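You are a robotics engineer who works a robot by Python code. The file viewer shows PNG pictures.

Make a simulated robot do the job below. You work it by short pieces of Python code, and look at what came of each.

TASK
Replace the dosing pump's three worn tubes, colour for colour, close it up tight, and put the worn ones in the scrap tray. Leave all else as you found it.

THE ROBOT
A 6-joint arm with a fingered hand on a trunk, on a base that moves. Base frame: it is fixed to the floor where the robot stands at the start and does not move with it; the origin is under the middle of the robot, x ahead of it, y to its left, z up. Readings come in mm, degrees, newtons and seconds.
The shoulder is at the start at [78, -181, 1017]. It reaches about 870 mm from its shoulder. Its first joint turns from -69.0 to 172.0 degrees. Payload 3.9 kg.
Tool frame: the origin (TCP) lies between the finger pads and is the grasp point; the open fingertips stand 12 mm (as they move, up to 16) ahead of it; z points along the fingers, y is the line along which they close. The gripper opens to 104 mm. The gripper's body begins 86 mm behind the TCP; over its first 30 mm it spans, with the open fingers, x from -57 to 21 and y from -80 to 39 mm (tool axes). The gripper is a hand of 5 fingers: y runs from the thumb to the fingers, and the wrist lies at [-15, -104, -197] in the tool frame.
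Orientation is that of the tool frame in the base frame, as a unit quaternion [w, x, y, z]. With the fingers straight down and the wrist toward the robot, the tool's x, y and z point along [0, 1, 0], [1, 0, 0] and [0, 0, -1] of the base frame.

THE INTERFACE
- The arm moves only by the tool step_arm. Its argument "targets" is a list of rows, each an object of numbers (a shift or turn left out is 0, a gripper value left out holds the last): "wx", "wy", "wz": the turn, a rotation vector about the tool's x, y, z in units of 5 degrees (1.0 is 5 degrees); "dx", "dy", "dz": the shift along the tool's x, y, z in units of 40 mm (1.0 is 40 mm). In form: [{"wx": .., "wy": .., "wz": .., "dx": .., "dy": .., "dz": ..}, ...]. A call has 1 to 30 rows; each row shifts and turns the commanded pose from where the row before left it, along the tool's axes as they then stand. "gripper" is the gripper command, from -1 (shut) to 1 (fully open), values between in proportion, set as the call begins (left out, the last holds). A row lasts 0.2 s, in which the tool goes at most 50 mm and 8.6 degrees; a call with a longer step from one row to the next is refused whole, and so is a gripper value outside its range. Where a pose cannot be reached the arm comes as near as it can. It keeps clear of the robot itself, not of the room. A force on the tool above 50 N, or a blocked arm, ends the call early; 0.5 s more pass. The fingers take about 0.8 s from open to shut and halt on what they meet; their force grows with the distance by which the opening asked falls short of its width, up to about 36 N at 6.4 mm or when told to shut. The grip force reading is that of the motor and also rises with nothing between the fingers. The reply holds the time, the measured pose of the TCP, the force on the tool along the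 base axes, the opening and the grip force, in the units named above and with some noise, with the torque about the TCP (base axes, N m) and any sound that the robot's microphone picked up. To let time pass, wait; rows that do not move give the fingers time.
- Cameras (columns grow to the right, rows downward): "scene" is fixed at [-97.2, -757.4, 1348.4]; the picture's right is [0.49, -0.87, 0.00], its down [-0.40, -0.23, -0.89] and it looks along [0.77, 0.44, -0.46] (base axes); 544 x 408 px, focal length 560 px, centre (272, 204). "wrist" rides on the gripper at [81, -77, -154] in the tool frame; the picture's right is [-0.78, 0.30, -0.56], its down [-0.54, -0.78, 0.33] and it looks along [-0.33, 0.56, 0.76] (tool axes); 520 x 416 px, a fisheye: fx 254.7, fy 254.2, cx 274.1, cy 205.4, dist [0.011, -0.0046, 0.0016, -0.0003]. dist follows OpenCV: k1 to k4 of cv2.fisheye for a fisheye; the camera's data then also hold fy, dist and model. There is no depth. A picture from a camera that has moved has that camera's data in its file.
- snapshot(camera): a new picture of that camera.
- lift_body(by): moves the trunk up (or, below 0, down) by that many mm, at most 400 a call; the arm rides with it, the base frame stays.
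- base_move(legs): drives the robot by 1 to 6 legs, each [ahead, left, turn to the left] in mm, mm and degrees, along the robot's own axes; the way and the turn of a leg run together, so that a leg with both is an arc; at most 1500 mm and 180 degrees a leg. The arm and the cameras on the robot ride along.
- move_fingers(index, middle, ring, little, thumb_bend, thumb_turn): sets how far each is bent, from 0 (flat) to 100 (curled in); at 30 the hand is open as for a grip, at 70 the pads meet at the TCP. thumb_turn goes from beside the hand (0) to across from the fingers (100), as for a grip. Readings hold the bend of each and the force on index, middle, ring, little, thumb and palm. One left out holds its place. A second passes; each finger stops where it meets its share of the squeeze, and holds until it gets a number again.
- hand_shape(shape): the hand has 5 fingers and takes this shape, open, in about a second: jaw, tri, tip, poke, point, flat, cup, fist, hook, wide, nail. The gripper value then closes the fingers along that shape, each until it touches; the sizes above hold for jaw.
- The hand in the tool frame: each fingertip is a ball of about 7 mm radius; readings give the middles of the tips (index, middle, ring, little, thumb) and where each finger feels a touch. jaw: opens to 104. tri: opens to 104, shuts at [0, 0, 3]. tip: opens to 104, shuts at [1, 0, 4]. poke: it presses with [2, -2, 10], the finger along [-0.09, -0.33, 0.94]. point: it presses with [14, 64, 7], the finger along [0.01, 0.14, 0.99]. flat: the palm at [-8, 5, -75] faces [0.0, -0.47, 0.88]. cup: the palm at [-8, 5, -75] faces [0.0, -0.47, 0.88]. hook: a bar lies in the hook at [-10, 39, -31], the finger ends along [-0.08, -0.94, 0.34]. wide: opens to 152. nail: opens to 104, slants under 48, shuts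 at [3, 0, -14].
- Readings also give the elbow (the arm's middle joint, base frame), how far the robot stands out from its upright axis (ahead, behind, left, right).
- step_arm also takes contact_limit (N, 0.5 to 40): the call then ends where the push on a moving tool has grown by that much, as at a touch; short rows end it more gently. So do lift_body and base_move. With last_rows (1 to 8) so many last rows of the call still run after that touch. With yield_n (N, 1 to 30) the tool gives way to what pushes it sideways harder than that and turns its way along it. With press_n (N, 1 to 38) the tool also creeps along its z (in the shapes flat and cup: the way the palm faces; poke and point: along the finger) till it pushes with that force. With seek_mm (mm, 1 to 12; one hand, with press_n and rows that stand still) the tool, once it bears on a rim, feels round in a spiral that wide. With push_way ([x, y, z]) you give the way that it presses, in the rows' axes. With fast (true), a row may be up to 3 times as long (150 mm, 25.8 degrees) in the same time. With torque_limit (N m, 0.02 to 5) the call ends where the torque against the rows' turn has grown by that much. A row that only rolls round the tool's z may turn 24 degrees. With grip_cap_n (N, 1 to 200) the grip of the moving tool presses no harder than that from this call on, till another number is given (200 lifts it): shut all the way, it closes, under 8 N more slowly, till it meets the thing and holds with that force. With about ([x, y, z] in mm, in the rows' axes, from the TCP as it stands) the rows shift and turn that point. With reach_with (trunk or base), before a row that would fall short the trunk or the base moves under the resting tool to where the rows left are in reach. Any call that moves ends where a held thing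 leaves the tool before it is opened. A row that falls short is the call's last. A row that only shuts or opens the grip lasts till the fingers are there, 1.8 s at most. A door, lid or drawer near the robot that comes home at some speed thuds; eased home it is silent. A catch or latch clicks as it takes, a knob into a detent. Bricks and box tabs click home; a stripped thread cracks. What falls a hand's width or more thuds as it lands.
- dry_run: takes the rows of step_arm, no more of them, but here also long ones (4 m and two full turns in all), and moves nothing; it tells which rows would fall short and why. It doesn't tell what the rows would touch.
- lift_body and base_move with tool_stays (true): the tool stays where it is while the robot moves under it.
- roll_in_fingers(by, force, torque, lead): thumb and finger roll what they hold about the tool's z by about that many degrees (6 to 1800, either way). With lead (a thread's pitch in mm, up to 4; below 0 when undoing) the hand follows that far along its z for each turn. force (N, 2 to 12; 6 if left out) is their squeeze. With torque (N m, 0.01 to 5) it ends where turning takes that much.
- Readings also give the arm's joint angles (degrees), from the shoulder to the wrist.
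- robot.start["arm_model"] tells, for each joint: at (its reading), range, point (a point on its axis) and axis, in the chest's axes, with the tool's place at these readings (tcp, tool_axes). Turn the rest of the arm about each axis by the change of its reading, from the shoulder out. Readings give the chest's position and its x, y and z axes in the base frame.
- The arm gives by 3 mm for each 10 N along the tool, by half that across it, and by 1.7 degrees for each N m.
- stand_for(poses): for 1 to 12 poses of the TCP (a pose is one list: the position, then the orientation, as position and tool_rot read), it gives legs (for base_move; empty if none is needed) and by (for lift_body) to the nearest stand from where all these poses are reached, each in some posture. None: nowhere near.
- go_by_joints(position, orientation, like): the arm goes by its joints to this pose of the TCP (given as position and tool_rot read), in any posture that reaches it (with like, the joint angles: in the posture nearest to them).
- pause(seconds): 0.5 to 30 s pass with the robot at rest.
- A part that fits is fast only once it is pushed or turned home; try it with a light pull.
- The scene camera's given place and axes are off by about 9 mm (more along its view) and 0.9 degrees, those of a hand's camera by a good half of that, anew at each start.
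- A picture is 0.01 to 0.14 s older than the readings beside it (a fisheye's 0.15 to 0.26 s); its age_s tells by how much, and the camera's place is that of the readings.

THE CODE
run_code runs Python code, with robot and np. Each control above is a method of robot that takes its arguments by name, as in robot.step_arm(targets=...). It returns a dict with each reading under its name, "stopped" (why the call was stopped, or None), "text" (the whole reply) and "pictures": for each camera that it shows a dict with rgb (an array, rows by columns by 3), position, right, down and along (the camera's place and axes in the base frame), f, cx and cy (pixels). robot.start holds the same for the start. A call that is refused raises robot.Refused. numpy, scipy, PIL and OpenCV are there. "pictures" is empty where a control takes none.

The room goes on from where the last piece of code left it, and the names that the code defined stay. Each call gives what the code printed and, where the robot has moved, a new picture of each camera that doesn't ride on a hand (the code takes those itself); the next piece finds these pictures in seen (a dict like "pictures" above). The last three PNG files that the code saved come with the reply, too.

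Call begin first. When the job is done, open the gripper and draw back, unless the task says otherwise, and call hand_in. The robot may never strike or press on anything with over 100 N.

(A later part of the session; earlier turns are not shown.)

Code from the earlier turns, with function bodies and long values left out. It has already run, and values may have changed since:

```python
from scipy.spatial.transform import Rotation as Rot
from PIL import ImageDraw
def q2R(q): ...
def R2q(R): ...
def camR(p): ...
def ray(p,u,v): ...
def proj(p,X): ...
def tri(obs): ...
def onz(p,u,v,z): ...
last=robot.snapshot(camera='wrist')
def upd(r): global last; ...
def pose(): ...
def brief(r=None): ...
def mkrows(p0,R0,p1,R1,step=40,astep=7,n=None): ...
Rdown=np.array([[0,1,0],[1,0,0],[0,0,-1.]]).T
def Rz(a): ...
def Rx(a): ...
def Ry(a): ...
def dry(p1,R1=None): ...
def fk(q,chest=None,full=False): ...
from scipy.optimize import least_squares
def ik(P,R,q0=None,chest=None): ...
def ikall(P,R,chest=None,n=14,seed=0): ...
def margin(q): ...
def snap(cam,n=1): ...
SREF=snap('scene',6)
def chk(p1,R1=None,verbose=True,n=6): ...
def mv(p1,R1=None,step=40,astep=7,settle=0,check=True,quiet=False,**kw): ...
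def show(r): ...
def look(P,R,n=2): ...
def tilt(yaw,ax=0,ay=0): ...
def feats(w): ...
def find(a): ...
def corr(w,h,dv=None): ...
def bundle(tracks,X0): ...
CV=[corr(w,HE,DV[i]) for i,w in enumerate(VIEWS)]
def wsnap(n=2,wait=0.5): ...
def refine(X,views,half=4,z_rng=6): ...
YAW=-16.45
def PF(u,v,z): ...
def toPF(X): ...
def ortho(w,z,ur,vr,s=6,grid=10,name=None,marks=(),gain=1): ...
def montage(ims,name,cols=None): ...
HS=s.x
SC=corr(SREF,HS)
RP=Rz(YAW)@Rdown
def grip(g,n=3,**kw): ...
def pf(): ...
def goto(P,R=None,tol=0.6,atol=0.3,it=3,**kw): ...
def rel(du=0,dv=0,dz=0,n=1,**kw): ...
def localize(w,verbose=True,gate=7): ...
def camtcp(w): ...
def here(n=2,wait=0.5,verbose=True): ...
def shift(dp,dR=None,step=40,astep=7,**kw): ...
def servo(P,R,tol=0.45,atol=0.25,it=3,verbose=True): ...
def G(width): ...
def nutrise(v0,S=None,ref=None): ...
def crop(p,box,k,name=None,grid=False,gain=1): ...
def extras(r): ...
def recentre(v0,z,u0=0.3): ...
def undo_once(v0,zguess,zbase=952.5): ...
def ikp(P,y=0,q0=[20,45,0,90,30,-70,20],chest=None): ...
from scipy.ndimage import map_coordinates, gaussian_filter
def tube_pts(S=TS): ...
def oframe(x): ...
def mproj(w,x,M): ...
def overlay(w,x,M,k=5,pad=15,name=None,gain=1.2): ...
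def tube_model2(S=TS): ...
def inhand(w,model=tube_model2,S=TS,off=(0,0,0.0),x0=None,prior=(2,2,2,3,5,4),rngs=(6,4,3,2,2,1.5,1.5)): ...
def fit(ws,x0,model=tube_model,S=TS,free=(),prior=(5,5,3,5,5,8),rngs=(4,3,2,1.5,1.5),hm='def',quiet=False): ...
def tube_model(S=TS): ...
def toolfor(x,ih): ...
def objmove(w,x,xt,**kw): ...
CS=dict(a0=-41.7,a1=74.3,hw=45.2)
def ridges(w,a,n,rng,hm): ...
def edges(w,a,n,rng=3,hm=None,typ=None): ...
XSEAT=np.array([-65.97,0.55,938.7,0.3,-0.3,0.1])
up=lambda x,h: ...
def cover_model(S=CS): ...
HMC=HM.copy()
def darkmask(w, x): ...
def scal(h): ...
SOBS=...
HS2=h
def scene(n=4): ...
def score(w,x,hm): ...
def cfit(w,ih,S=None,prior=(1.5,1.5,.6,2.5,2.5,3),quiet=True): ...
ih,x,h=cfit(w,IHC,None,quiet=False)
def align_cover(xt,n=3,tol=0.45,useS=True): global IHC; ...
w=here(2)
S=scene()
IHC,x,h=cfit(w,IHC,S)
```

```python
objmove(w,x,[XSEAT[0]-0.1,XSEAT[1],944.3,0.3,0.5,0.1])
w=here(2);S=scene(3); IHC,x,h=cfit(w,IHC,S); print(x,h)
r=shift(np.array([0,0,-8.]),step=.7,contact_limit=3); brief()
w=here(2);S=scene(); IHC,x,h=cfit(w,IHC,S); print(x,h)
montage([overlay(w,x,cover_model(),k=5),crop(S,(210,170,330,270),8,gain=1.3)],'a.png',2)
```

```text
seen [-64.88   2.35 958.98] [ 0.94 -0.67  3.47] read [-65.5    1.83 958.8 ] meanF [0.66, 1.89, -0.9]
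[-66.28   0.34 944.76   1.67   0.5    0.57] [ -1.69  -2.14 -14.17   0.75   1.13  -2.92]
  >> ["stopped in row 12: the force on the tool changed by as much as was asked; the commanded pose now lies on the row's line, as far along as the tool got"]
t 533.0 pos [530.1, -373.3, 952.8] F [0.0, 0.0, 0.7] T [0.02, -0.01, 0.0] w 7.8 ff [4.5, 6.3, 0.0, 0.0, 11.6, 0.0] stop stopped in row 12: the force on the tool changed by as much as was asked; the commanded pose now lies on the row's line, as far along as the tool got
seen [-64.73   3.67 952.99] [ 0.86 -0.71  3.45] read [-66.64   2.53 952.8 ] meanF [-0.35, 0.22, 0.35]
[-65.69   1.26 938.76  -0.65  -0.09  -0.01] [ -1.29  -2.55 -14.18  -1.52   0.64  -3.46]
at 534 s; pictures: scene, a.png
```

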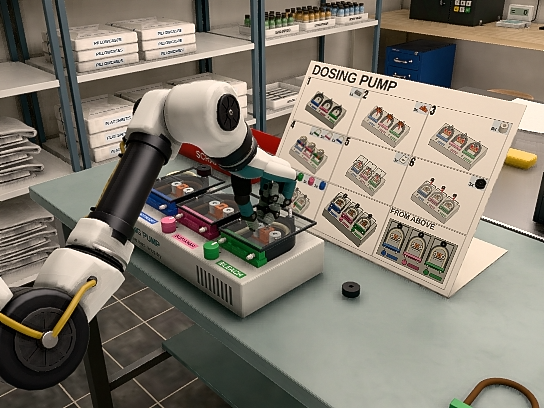

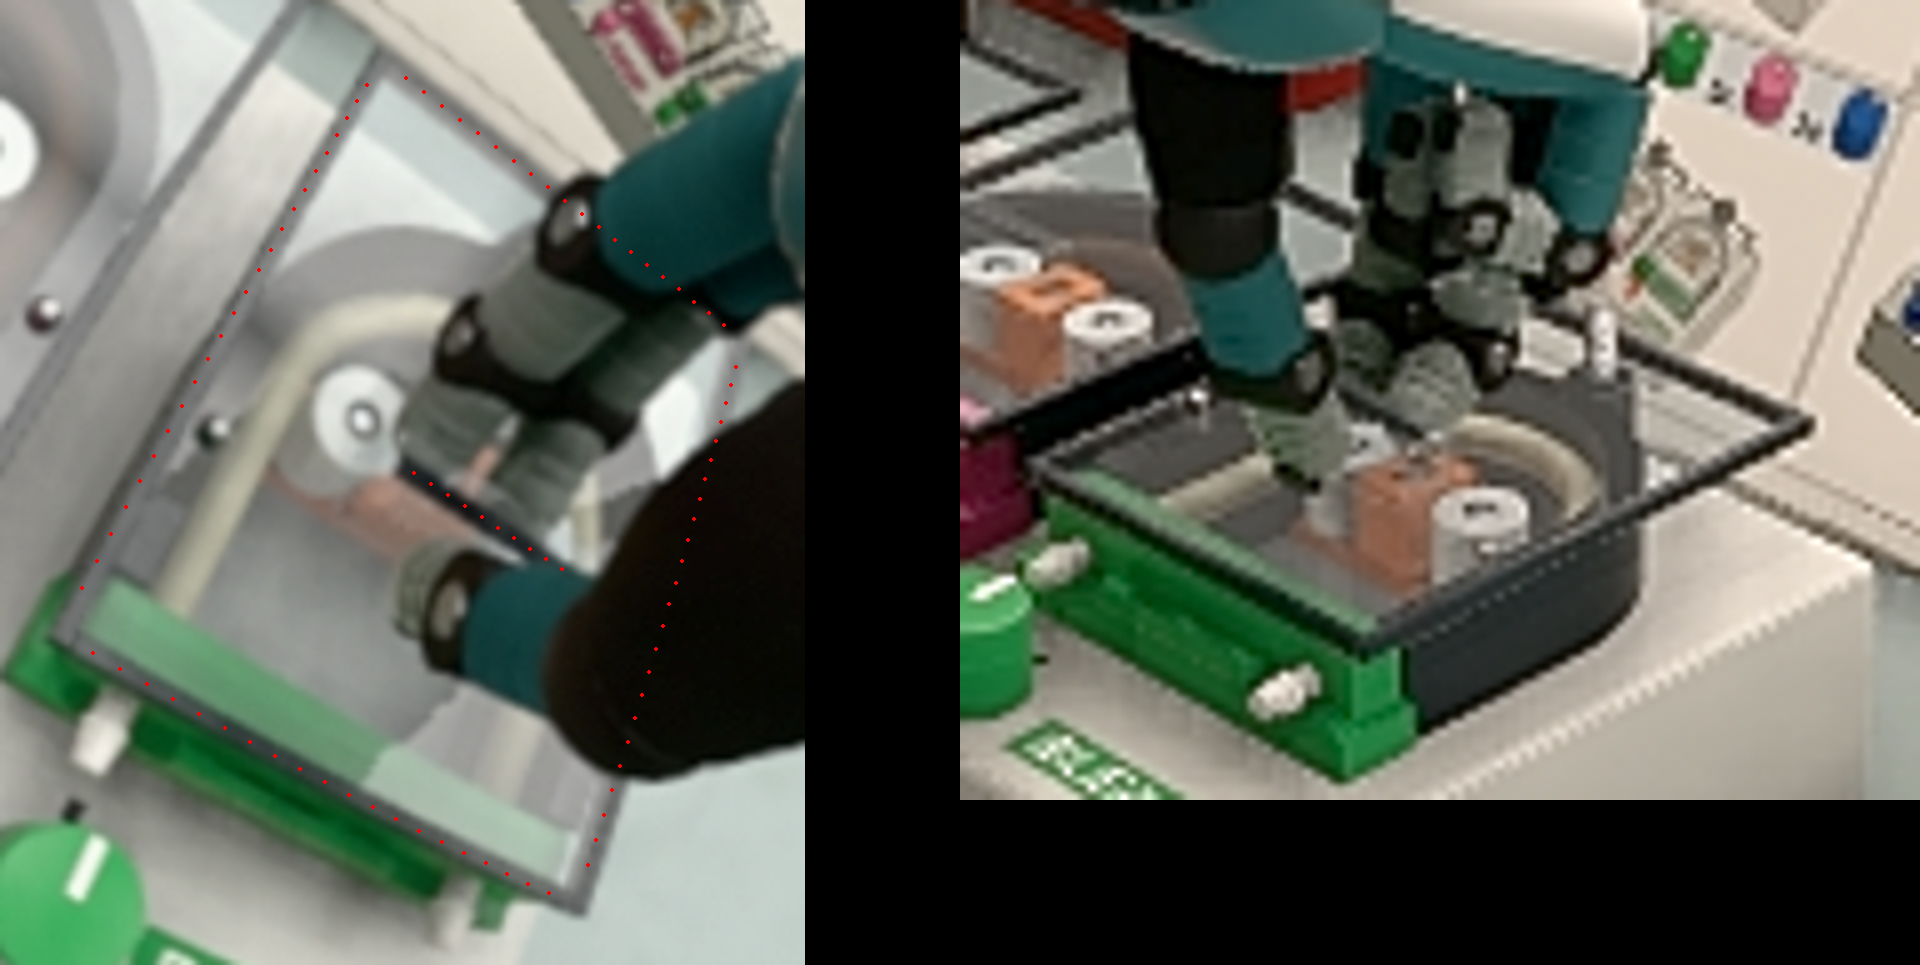

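```python
grip(G(22),3); shift(np.array([0,0,25.]),step=5)
mv(PF(-30,-85,990),RP,quiet=True); A1=here(3)
S=scene(5)
upd(robot.hand_shape(shape='tip')); grip(G(42),3,grip_cap_n=6)
mv(PF(0,-124,960),RP,quiet=True); mv(PF(1,-125,888),RP,quiet=True)
w=here(3)
montage([ortho(A1,939,(-130,20),(-55,55),5.5),ortho(CV[4],939,(-130,20),(-55,55),5.5),ortho(w,863.5,(-30,30),(-155,-95),8,grid=5)],'a.png')
montage([crop(S,(210,190,325,275),8,gain=1.3),crop(SREF,(210,190,325,275),8,gain=1.3)],'b.png')
```

```text
seen [-28.97 -84.1  990.63] [-0.04  0.08  0.12] read [-30.04 -84.36 991.1 ] meanF [0.0, 0.07, -0.14]
seen [   0.83 -123.05  887.67] [-0.09  0.05  0.15] read [   0.34 -124.4   888.3 ] meanF [0.16, -0.03, 0.39]
at 543 s; pictures: scene, a.png, b.png
```

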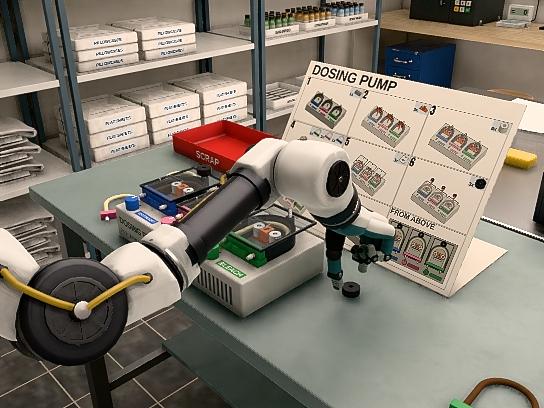

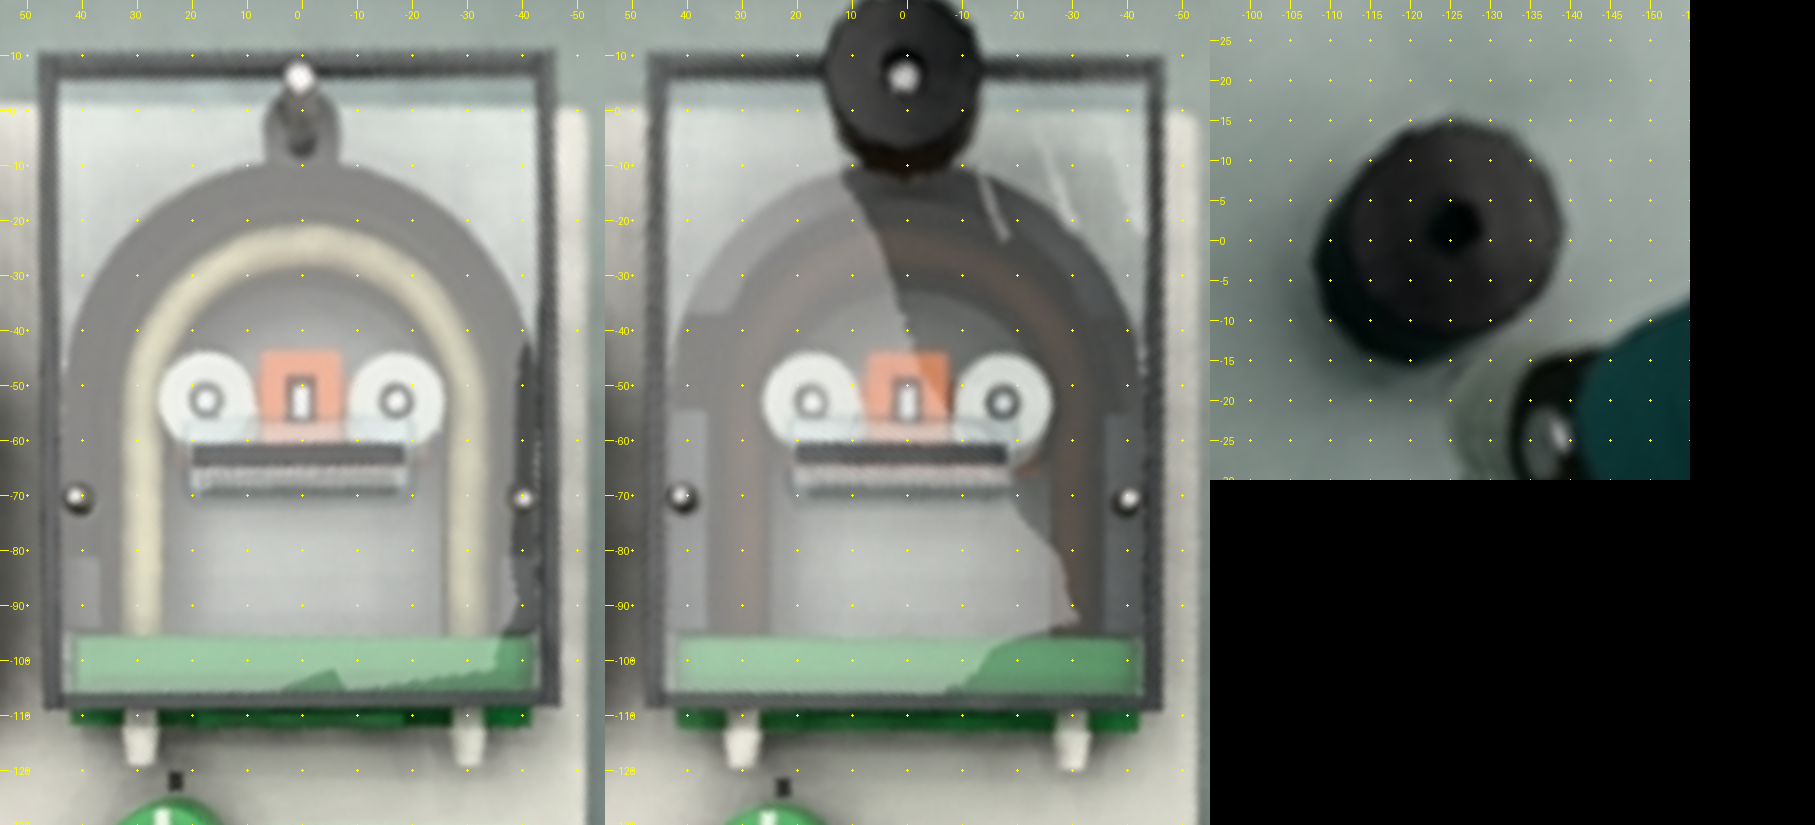

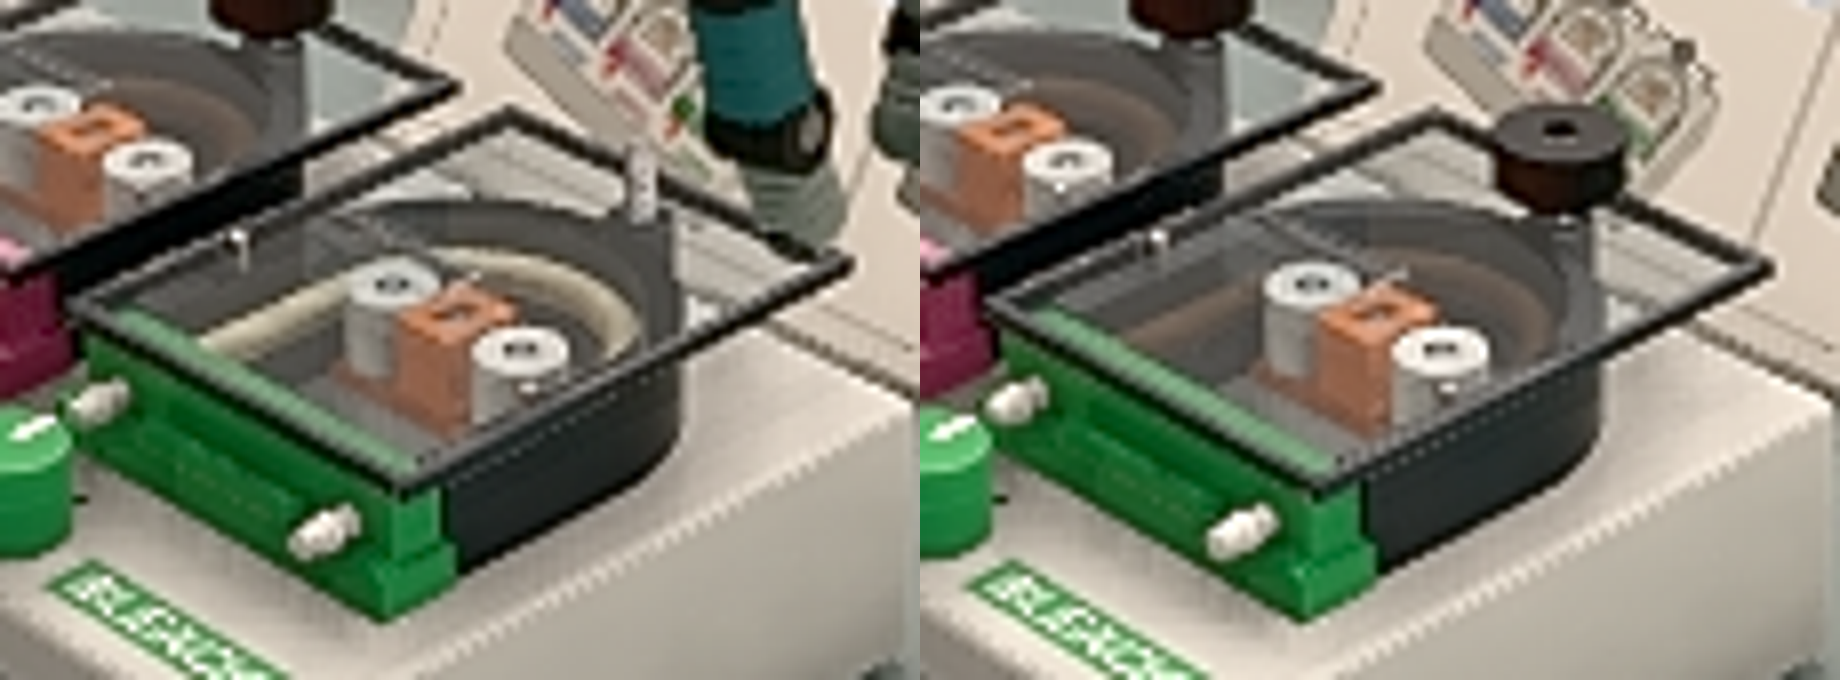

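```python
def nutfit(w,c0,R=None,r=13.2,hgt=12.5,name=None,rngs=(4,2,1.5),free_r=False):
    # c0: top centre (base frame); solves its place in the plane through c0
    R=np.eye(3) if R is None else R
    g=gaussian_filter(np.sqrt(w['rgb'].astype(float).mean(2)),.5); c=np.array(c0,float)
    th=np.radians(np.arange(0,360,6)); dirs=np.stack([np.cos(th),np.sin(th),0*th],1)@R.T
    v=c-w['position'];v-=R[:,2]*(v@R[:,2]);v/=np.linalg.norm(v);dt=dirs@v
    sel=np.abs(dt)>.25;dirs=dirs[sel];dz=np.where(dt[sel]>0,0,-hgt)
    def pts(c,r=r): return proj(w,c+dirs*r+dz[:,None]*R[:,2])
    for rng in rngs:
        a=pts(c);n=pts(c,r+1)-a;n/=np.linalg.norm(n,axis=1)[:,None]
        t=proj(w,c+dirs*r+dz[:,None]*R[:,2]+np.cross(R[:,2],dirs)*.5)-a;t/=np.linalg.norm(t,axis=1)[:,None];n2=np.stack([-t[:,1],t[:,0]],1);n=n2*np.sign((n2*n).sum(1))[:,None]
        s=np.arange(-rng-1,rng+1.01,.25);P=a[:,None]+s[None,:,None]*n[:,None];V=map_coordinates(g,[P[...,1],P[...,0]],order=3)
        D=V[:,4:]-V[:,:-4];k=D.argmax(1);ok=(D.max(1)>1.0)&(k>0)&(k<D.shape[1]-1);e=a+s[2:-2][k][:,None]*n
        f=lambda p:((pts(c+R@np.r_[p[:2],0],r+p[2])-e)*n).sum(1)[ok]/.3
        s_=least_squares(lambda p:np.r_[f(p),p[2]*3],np.zeros(3),loss='cauchy',f_scale=rng/1.2);c=c+R@np.r_[s_.x[:2],0]
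    u,v_=proj(w,c).astype(int);box=(u-35,v_-35,u+35,v_+35);im=crop(w,box,10,gain=1.8);d=ImageDraw.Draw(im)
    for (u,v_),o in zip(list(pts(c))+[proj(w,c)],list(ok)+[True]):
        X=(u-box[0]+.5)*10;Y=(v_-box[1]+.5)*10;d.ellipse([X-2,Y-2,X+2,Y+2],fill=(255,0,0) if o else (0,0,255))
    if name: im.save(name)
    return c,im
c,im0=nutfit(w,PF(1.7,-125.7,863.3));print(toPF(c))
P,R=camtcp(w)
shift(np.r_[c[:2]-P[:2],-10],RP@R.T)
w=here(); c,_=nutfit(w,c); P,R=camtcp(w); print('rel',toPF(c)-toPF(P))
shift(np.r_[c[:2]-P[:2],0])
r=shift(np.array([0,0,-18.]),step=1.5,contact_limit=2); brief()
w=here(); c,im1=nutfit(w,c); P,R=camtcp(w); print('rel',toPF(c)-toPF(P))
montage([im0,im1],'a.png')
```

```text
[   2.04 -126.07  863.3 ]
seen [   2.43 -125.49  878.91] [-0.11  0.08  0.16] read [   0.99 -126.6   878.1 ] meanF [-0.93, 0.03, 0.12]
rel [ -0.56  -0.49 -15.61]
  >> ["stopped in row 12: the force on the tool changed by as much as was asked; the commanded pose now lies on the row's line, as far along as the tool got"]
t 548.2 pos [559.2, -517.0, 862.0] F [-1.1, 0.8, 0.7] T [0.02, -0.03, 0.05] w 42.4 ff [0.5, 0.0, 0.0, 0.1, 0.1, 0.1] stop stopped in row 12: the force on the tool changed by as much as was asked; the commanded pose now lies on the row's line, as far along as the tool got
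seen [   3.58 -125.14  862.39] [-0.12  0.01  0.15] read [   2.05 -126.29  862.2 ] meanF [0.17, 0.23, 0.25]
rel [-1.65 -0.59  0.91]
at 549 s; pictures: scene, a.png
```

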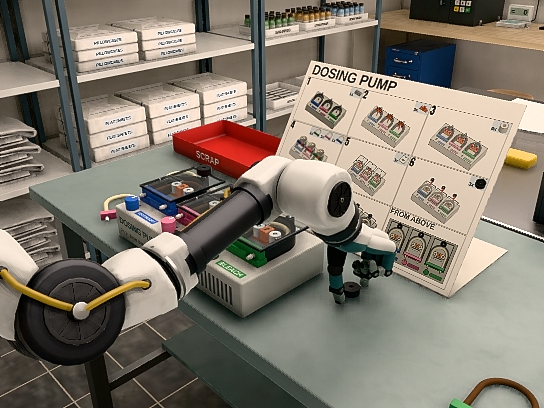

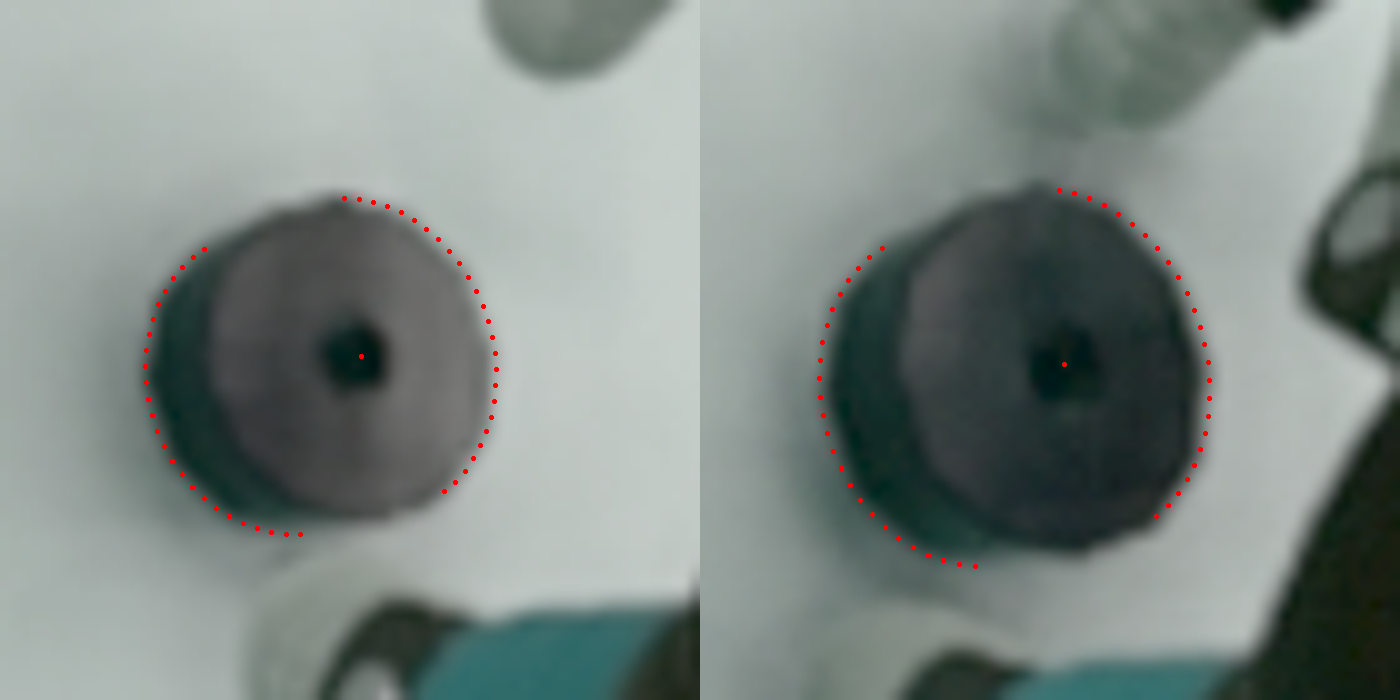

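```python
rel(-1.2,-0.5,0.6)
r=grip(-1,1,grip_cap_n=6); grip(-1,3); brief(); print(last['fingertips'],last.get('touch'),last.get('mean force'))
w=wsnap(); P,R=camtcp(w); c,im0=nutfit(w,np.r_[c[:2],P[2]+0.3]); print('nut in tool',R.T@(c-P))
shift(np.array([0,0,25.]),step=5)
w=wsnap(); P,R=camtcp(w); c,im1=nutfit(w,P+[0,0,.3]); NIH=R.T@(c-P); print('nut in tool',NIH)
mv(PF(0,-115,990),RP,quiet=True); mv(PF(-1,0,990),RP,quiet=True)
w=servo(PF(-0.5,0.3,975)-RP@NIH,RP)
P,R=camtcp(w); c,im2=nutfit(w,P+R@NIH); print('nut in tool',R.T@(c-P),'nut',toPF(c))
S=scene()
montage([im0,im1,im2,crop(S,(265,170,315,220),14,gain=1.3)],'a.png',2)
ortho(w,950.4,(-20,20),(-20,20),16,grid=2,name='b.png',gain=1.3)
```

```text
t 552.0 pos [560.0, -516.8, 863.8] F [0.0, 0.1, -0.9] T [-0.02, 0.01, 0.0] w 20.5 ff [5.6, 0.1, 0.0, 0.0, 5.8, 0.0] stop None
[[0.0, 17.8, 5.2], [-8.8, -3.2, -57.5], [-24.5, -5.8, -65.2], [-36.9, -5.5, -69.9], [-0.5, -17.7, 3.2]] [[0.8, 14.0, 3.4], None, None, None, [-0.6, -13.3, 3.1]] [0.33, 0.41, -0.23]
nut in tool [-0.5   1.63 -0.3 ]
nut in tool [-0.44  1.77 -0.3 ]
servo [ -1.64   0.39 974.45] [ 0.07 -0.05 -0.15]
nut in tool [ 0.12  1.58 -0.3 ] nut [ -0.06   0.5  974.76]
at 559 s; pictures: scene, a.png, b.png
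```

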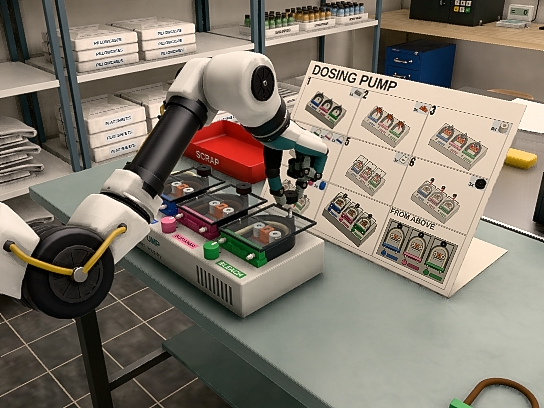

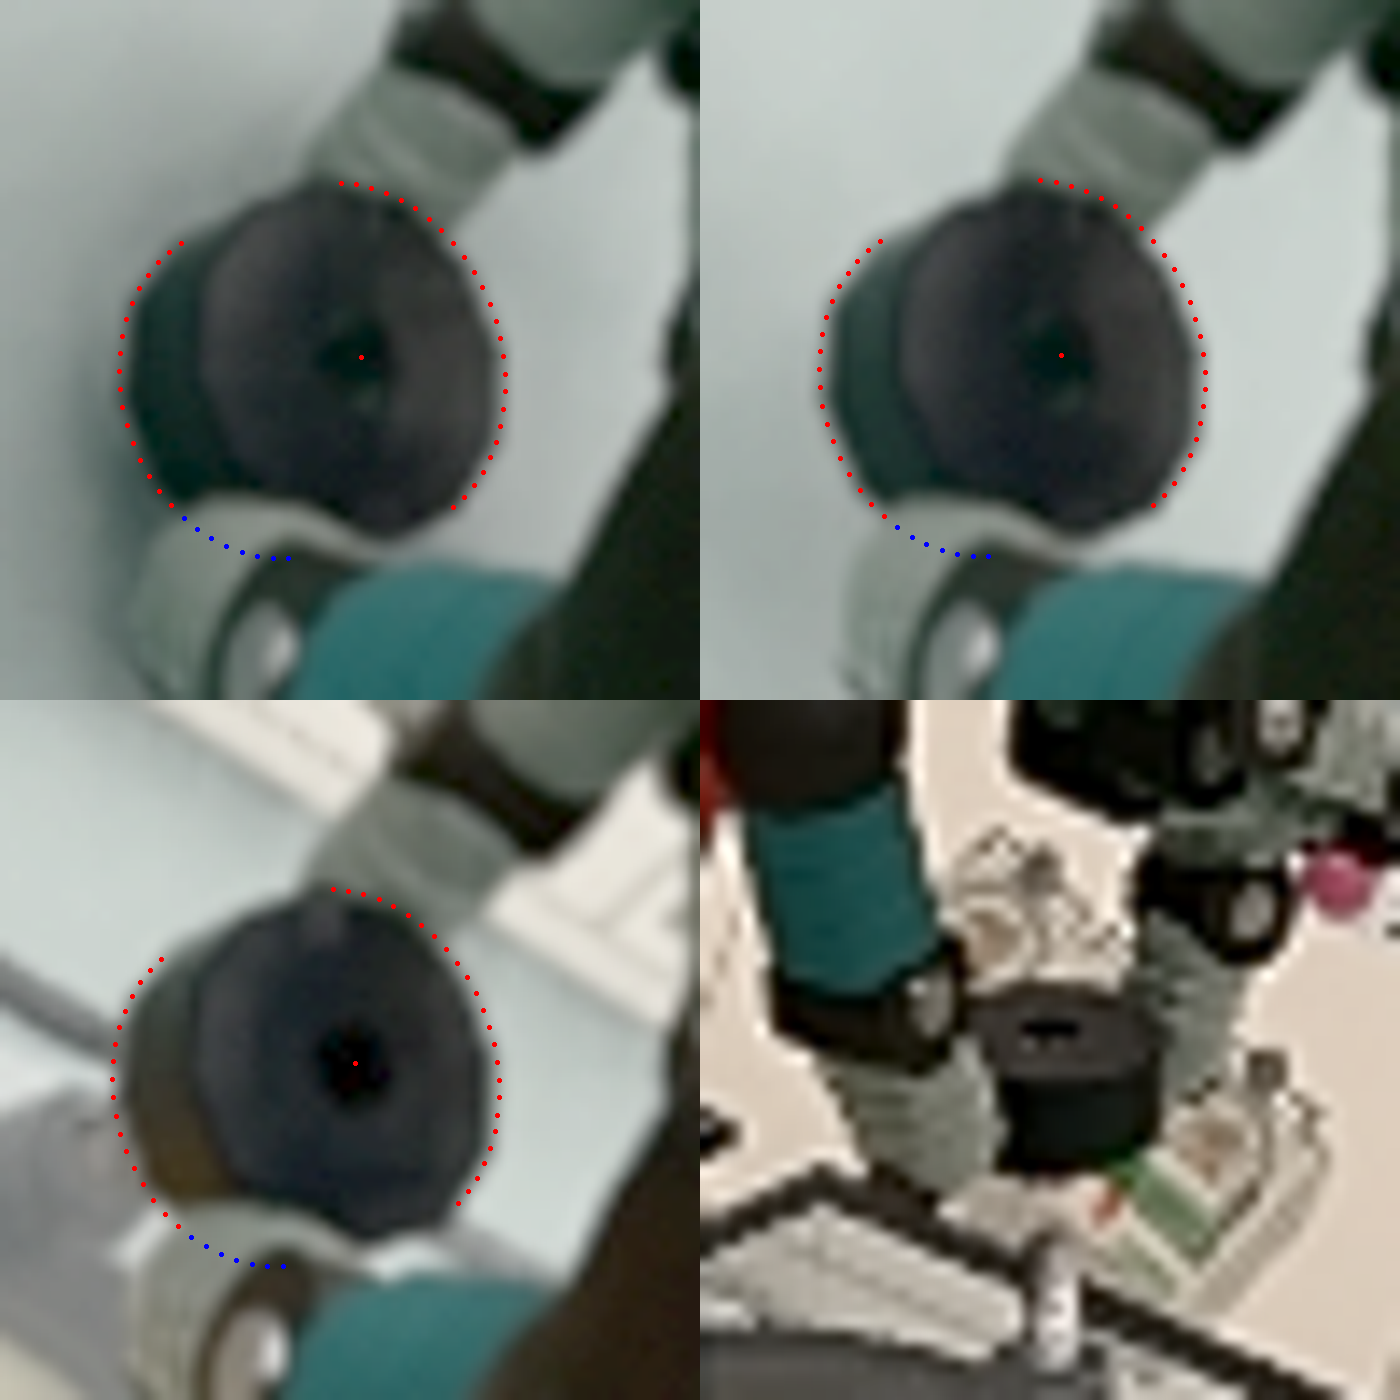

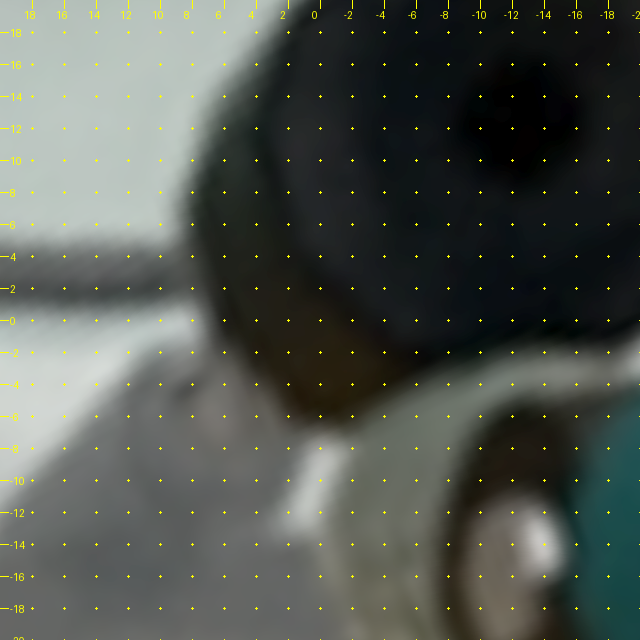

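```python
rel(-0.2,-0.3,-8)
w=servo(PF(-0.3,0.2,966)-RP@np.array([0,1.6,0]),RP)
r=shift(np.array([0,0,-13.]),step=.7,contact_limit=1.5); brief()
w=here(); P,R=camtcp(w); c,im2=nutfit(w,P+R@NIH); print('nut in tool',R.T@(c-P),'nut',toPF(c),last['fingertips'][0],last['fingertips'][4])
S=scene(); print(nutrise(0,S)[0])
montage([im2,crop(S,(265,175,315,225),14,gain=1.3)],'a.png',2)
```

```text
servo [ -1.76   0.09 965.98] [ 0.05  0.01 -0.15]
  >> ["stopped in row 15: the force on the tool changed by as much as was asked; the commanded pose now lies on the row's line, as far along as the tool got"]
t 566.3 pos [591.2, -394.3, 957.0] F [-0.4, -0.2, -0.4] T [-0.01, -0.01, 0.0] w 20.4 ff [4.9, 0.0, 0.0, 0.0, 5.7, 0.1] stop stopped in row 15: the force on the tool changed by as much as was asked; the commanded pose now lies on the row's line, as far along as the tool got
seen [ -1.51   0.68 957.35] [ 0.03 -0.01 -0.16] read [ -1.97  -0.37 957.1 ] meanF [-1.34, -0.33, 0.04]
nut in tool [-0.95  0.97 -0.3 ] nut [ -0.53  -0.27 957.65] [0.1, 18.0, 3.5] [-1.4, -19.5, 4.1]
(np.float64(4.289799975097952), np.float64(1.375))
at 567 s; pictures: scene, a.png
```

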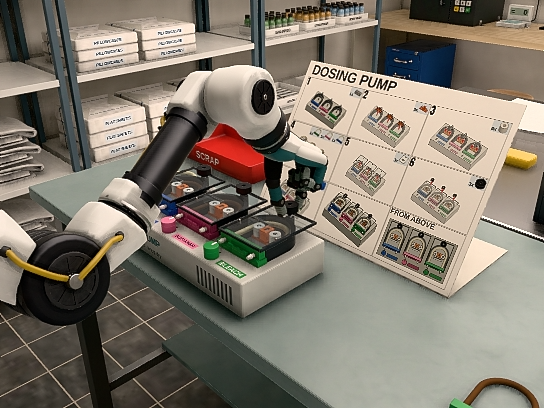

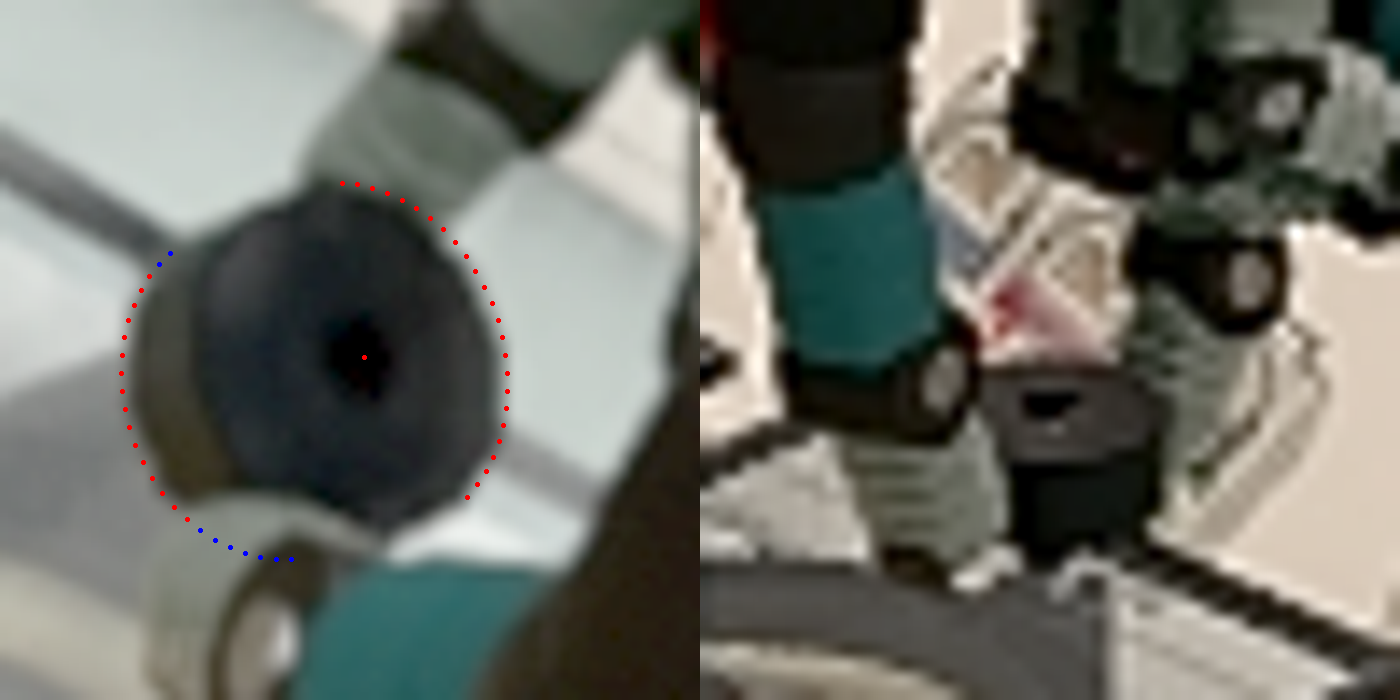

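```python
rel(0.5,0,-0.7)
r=upd(robot.roll_in_fingers(by=540,lead=0.9,force=6,torque=0.12)); brief(); print(extras(r))
w=here(); crop(w,(200,170,340,310),6,'a.png',gain=1.5)
```

```text
t 597.2 pos [592.5, -394.9, 954.6] F [0.4, 0.1, 1.0] T [0.02, 0.02, -0.01] w 24.2 ff [0.0, 0.0, 0.0, 0.1, 0.1, 0.0] stop None
['fingers rolled: 538.0', 'strokes: 15']
seen [ -0.96   0.78 954.7 ] [ 0.05  0.   -0.18] read [ -0.71  -0.42 954.6 ] meanF [-0.02, 0.19, -0.16]
at 598 s; pictures: scene, a.png
```

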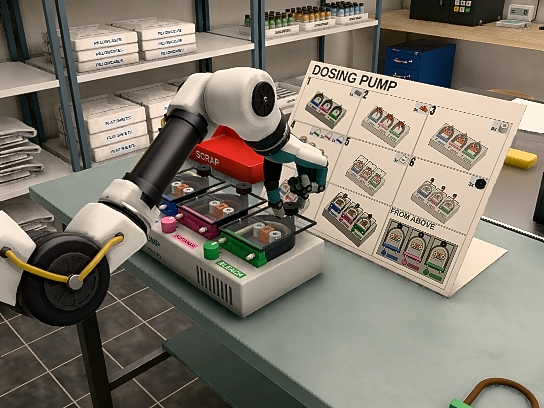

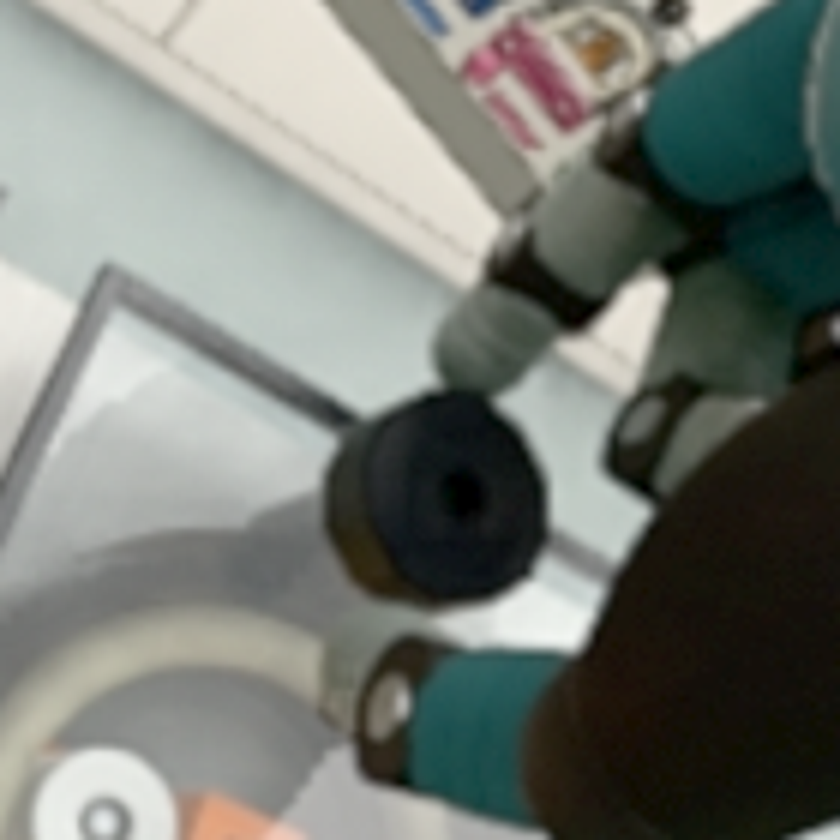

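```python
grip(G(40),2)
S=scene(); print(nutrise(0,S)[0]); im0=crop(S,(265,175,315,225),14,gain=1.3)
w=servo(PF(-0.2,0.3,954.7),RP)
r=upd(robot.roll_in_fingers(by=720,lead=0.9,force=6,torque=0.12)); brief(); print(extras(r))
grip(G(40),2); w=here()
S=scene(); print(nutrise(0,S)[0]); im1=crop(S,(265,175,315,225),14,gain=1.3)
montage([im0,im1],'a.png')
```

```text
(np.float64(1.7159199900391808), np.float64(0.0))
servo [ -0.42  -0.17 954.61] [-0.21 -0.25 -0.18]
t 647.0 pos [592.6, -395.9, 952.8] F [-0.7, 0.5, 0.4] T [-0.01, -0.01, 0.0] w 31.7 ff [0.1, 0.0, 0.0, 0.0, 0.0, 0.0] stop the twist at the wrist rose to the torque asked for
['fingers rolled: 530.0', 'strokes: 15', 'stopped: the twist at the wrist rose to the torque asked for']
seen [ -0.5   -0.16 952.02] [  1.06   0.7  -45.3 ] read [ -0.4   -1.47 952.7 ] meanF [-0.28, -0.06, 0.19]
(np.float64(0.2144899987548976), np.float64(0.0))
at 648 s; pictures: scene, a.png
```

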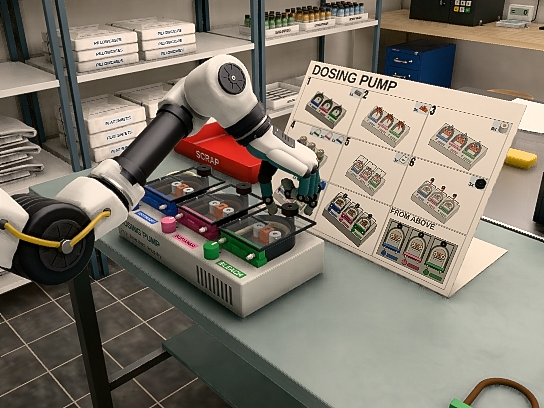

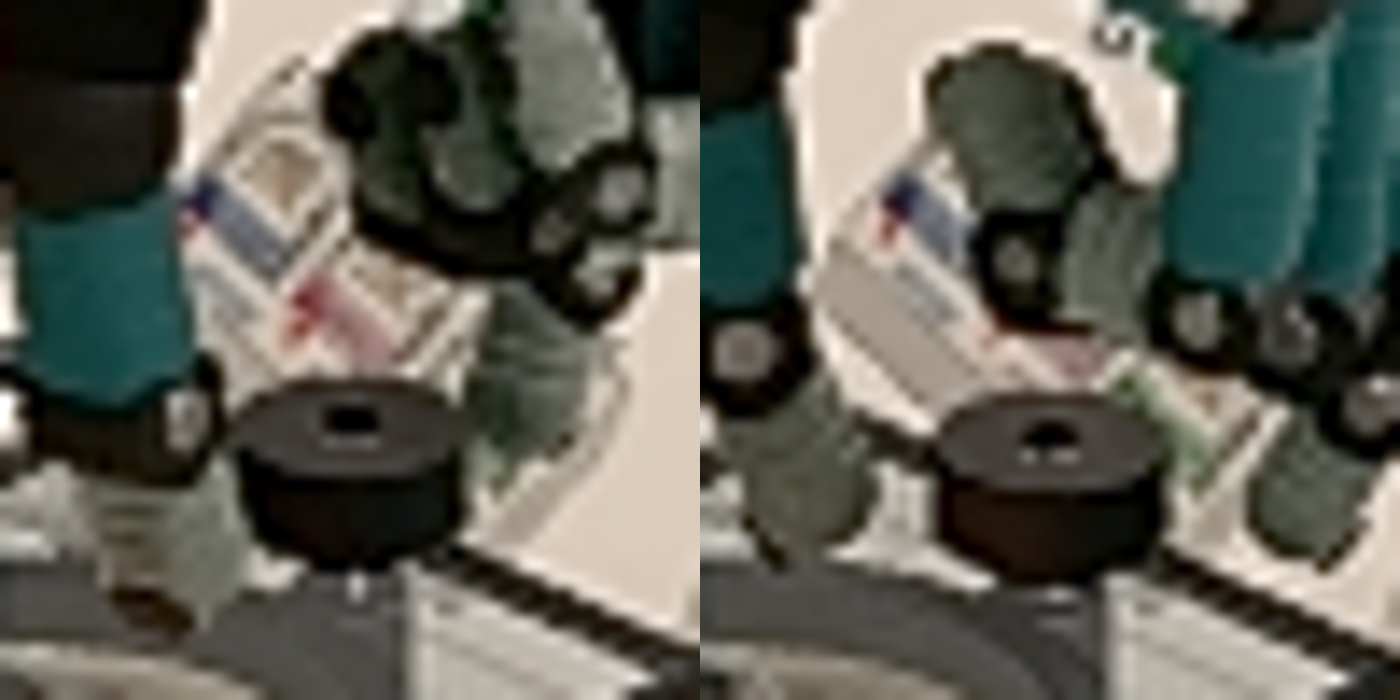

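```python
shift(np.array([0,0,30.]),step=8); mv(PF(-20,30,1010),RP,quiet=True)
CH0=(np.array(last['chest position'])-[last['robot x, y, heading'][0],last['robot x, y, heading'][1],0],np.array(last['chest axes']).T)
def chest_at(u,v,hd,dz=0):
    R=Rz(YAW+hd); return PF(u,v,0)+R@(CH0[0]+[0,0,dz]),R@CH0[1]
KEY=[((0,110,953),-45),((0,110,953),60),((0,220,953),-45),((0,220,953),60),((-101,110,990),0),((-101,220,990),0),((-101,110,935),0),((-106,342,863),64),((52,357,863),67),((-106,342,980),64),((52,357,980),67),((-110,500,866),0),((-110,500,980),0),((-20,480,863),0),((30,500,863),0)]
def evalbase(u,v,hd,keys=KEY,verbose=False):
    ch=chest_at(u,v,hd);out=[]
    for P,y in keys:
        q,e=ik(PF(*P),Rz(y)@RP,[35,20,0,80,20,-80,-y*.8],ch); m=margin(q) if e<1 else -e
        if q[1]>72: m=min(m,80-q[1])
        out.append(round(m))
        if verbose: print(P,y,q.round(0),round(e,1),toPF(fk(q,ch,True)[2][3]).round(0))
    return out
for u in (-640,-600):
  for v in (450,520,590):
    for hd in (0,15):
        o=evalbase(u,v,hd); print(u,v,hd,min(o),o)
```

```text
-640 450 0 -122 [27, 21, 14, 21, 20, 14, 28, 18, -26, 2, -6, -106, -122, -48, -28]
-640 450 15 -43 [22, 22, 19, 22, -16, 17, -1, 25, 36, 11, 21, -28, -43, 6, 9]
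-640 520 0 -73 [35, -24, 23, 22, 27, 17, 34, 18, -29, 4, -10, -58, -73, -3, 1]
-640 520 15 -38 [28, 22, 21, 23, -38, 22, -24, 31, 35, 22, 20, 4, 0, 15, 15]
-640 590 0 -53 [42, -53, 31, -10, 33, 23, 40, 19, -39, 7, -20, -8, -22, 7, 8]
-640 590 15 -45 [35, -27, 24, 22, -45, -27, -31, 38, -5, 34, 20, 16, 13, 25, 23]
-600 450 0 -138 [26, 17, 13, 15, 19, 10, 27, 14, 19, -9, 19, -123, -138, -69, -55]
-600 450 15 -65 [18, 27, 14, 24, -44, 12, -29, 25, 30, 12, 15, -51, -65, 3, 5]
-600 520 0 -88 [29, 20, 23, 16, 30, 14, 37, 15, 25, 1, 19, -74, -88, -22, -11]
-600 520 15 -71 [24, 24, 15, 27, -71, -24, -55, 32, 29, 23, 16, -6, -19, 12, 13]
-600 590 0 -37 [34, -27, 27, 17, 39, 24, 45, 19, -8, 7, 19, -23, -37, 5, 6]
-600 590 15 -79 [33, -2, 20, 26, -79, -57, -64, 37, 29, 0, 16, 12, 10, 23, 22]
at 651 s; pictures: scene
```

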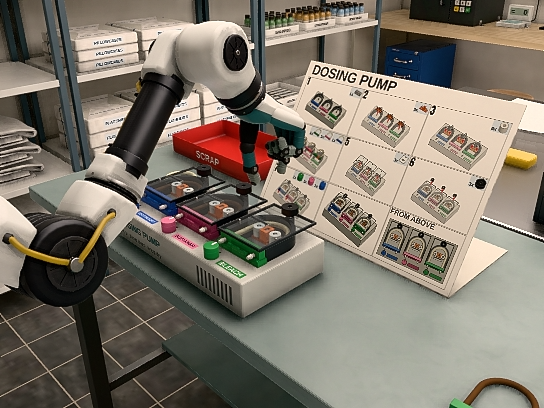

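```python
KEY=[((0,110,953),-45),((0,110,953),60),((0,220,953),-45),((0,220,953),60),((-101,110,990),0),((-101,220,990),0),((-101,110,935),0),((-106,342,863),64),((52,357,863),67),((-106,342,980),64),((52,357,980),67),((-90,-135,866),0),((-70,-135,975),0),((25,-110,863),0),((-60,470,863),70),((-60,470,960),70)]
for u in (-680,-640,-600):
  for v in (250,310,370):
    for hd in (10,20,30):
        o=evalbase(u,v,hd,KEY); print(u,v,hd,min(o),o)
```

```text
-680 250 10 -54 [17, 24, 6, 23, 16, 2, 21, 5, -54, 3, -34, 49, 34, 46, -8, -9]
-680 250 20 -28 [21, 24, 16, 24, 12, 15, 22, 16, -28, 12, -8, 48, -10, 55, 9, 7]
-680 250 30 -82 [14, 33, 16, 27, 19, 9, 23, 29, -3, 12, 33, -50, -82, 65, 18, 18]
-680 310 10 -43 [23, 24, 11, 25, 15, 12, 24, 12, -43, 11, -23, 54, 40, 28, 4, 3]
-680 310 20 -17 [21, 25, 22, 24, 18, 12, 26, 25, -17, 10, 27, 6, -17, 49, 13, 12]
-680 310 30 -79 [14, 37, 14, 29, -26, 10, -11, 30, 35, 15, 28, -52, -79, 61, 24, 21]
-680 370 10 -35 [29, 24, 18, 24, 19, 15, 27, 21, -35, 8, -15, 57, 43, -19, 9, 8]
-680 370 20 -14 [22, 25, 21, 24, 26, 13, 30, 26, -10, 11, 31, 5, -14, -1, 19, 19]
-680 370 30 -62 [17, 39, 14, 34, -62, 18, -47, 35, 40, 24, 25, -31, -61, 43, 31, 18]
-640 250 10 -36 [15, 19, 3, 21, 12, -12, 19, 2, -23, -5, -3, 46, 39, 50, -22, -36]
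-640 250 20 -42 [16, 23, 13, 20, 9, 10, 19, 13, 22, 8, 21, -13, -42, 54, 5, 3]
-640 250 30 -114 [9, 40, 11, 26, 9, 6, 15, 26, 33, 8, 25, -71, -114, 50, 15, 14]
-640 310 10 -11 [22, 19, 9, 19, 11, 8, 21, 10, -11, 6, 17, 53, 47, 54, 1, -7]
-640 310 20 -51 [15, 26, 17, 21, 17, 9, 21, 22, 27, 6, 25, -23, -51, 59, 10, 9]
-640 310 30 -111 [9, 50, 9, 32, -43, 7, -28, 28, 37, 12, 22, -69, -111, 3, 22, 17]
-640 370 10 -3 [23, 20, 16, 19, 17, 11, 26, 19, -3, 4, 22, 63, 52, 38, 6, 5]
-640 370 20 -47 [16, 28, 16, 23, -13, 9, 21, 24, 33, 8, 22, -22, -47, 54, 17, 14]
-640 370 30 -88 [14, 0, 8, 41, -84, -7, -67, 31, 36, 20, 22, -57, -88, 4, 28, 14]
-600 250 10 -62 [13, 15, -2, 16, 8, -31, 17, -12, 10, -26, 9, 37, 6, 47, -47, -62]
-600 250 20 -74 [12, 24, 10, 17, 5, 4, 16, 9, 20, 4, 19, -40, -74, 55, 1, -7]
-600 250 30 -146 [4, 36, 8, 26, -10, 4, 7, 22, 31, 4, 20, -97, -146, -19, 11, 10]
-600 310 10 -31 [18, 17, 6, 15, 8, 4, 18, 6, 15, 2, 15, 44, -11, 51, -18, -31]
-600 310 20 -84 [11, 30, 14, 20, 8, 6, 13, 19, 26, 1, 19, -52, -84, 62, 7, 5]
-600 310 30 -140 [5, -15, 5, 35, -55, 3, -40, 26, 33, 9, 19, -96, -140, -25, 18, 13]
-600 370 10 -13 [18, 19, 14, 16, 17, 8, 21, 17, 21, -3, 19, 51, -13, 55, 3, 1]
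-600 370 20 -78 [11, 36, 12, 25, -34, 6, -19, 22, 31, 6, 17, -45, -78, 67, 14, 10]
-600 370 30 -112 [12, -22, 4, 37, -99, -17, -82, 23, 34, 12, 20, -82, -112, -22, 25, 11]
at 651 s; pictures: none, as the robot has not moved
```

```python
def goto_base(u,v,hd,**kw):
    bx,by,bh=last['robot x, y, heading'];T=PF(u,v,0)[:2]-[bx,by];dh=YAW+hd-bh
    d=Rz(-bh)[:2,:2]@T
    r=show(robot.base_move(legs=[[float(d[0]),float(d[1]),0],[0,0,float(dh)]] if abs(dh)>.5 else [[float(d[0]),float(d[1]),0]],**kw))
    bx,by,bh=last['robot x, y, heading'];print('base at',toPF([bx,by,0]),bh-YAW)
print(evalbase(-632,375,12.5,KEY))
mv(PF(-50,20,1015),RP,quiet=True)
goto_base(-632,375,12.5)
w=wsnap(2); w2=localize(w,gate=14); print(toPF(camtcp(w)[0]),toPF(camtcp(w2)[0]),last['joint angles'])
crop(w,(0,0,520,416),2,'a.png')
```

```text
[20, 21, 19, 19, 22, 9, 26, 20, 25, 3, 24, 58, -8, 46, 9, 7]
t 654.3 pos [617.5, -257.9, 1014.0] F [-0.4, -0.1, -0.7] T [0.0, 0.02, -0.01] w 40.1 ff [0.0, 0.1, 0.0, 0.0, 0.0, 0.1] stop None
base at [-629.45  371.46    0.  ] 12.25
n 190 inl 168 read [ -15.82  138.7  1014.4 ] seen [ -15.72  139.24 1014.29] drot [-0.05  0.09  0.05]
[ -15.01  138.22 1014.27] [ -14.91  138.76 1014.16] [35.1, 19.8, 0.0, 101.9, 9.9, -99.6, 15.8]
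at 655 s; pictures: scene, a.png
```

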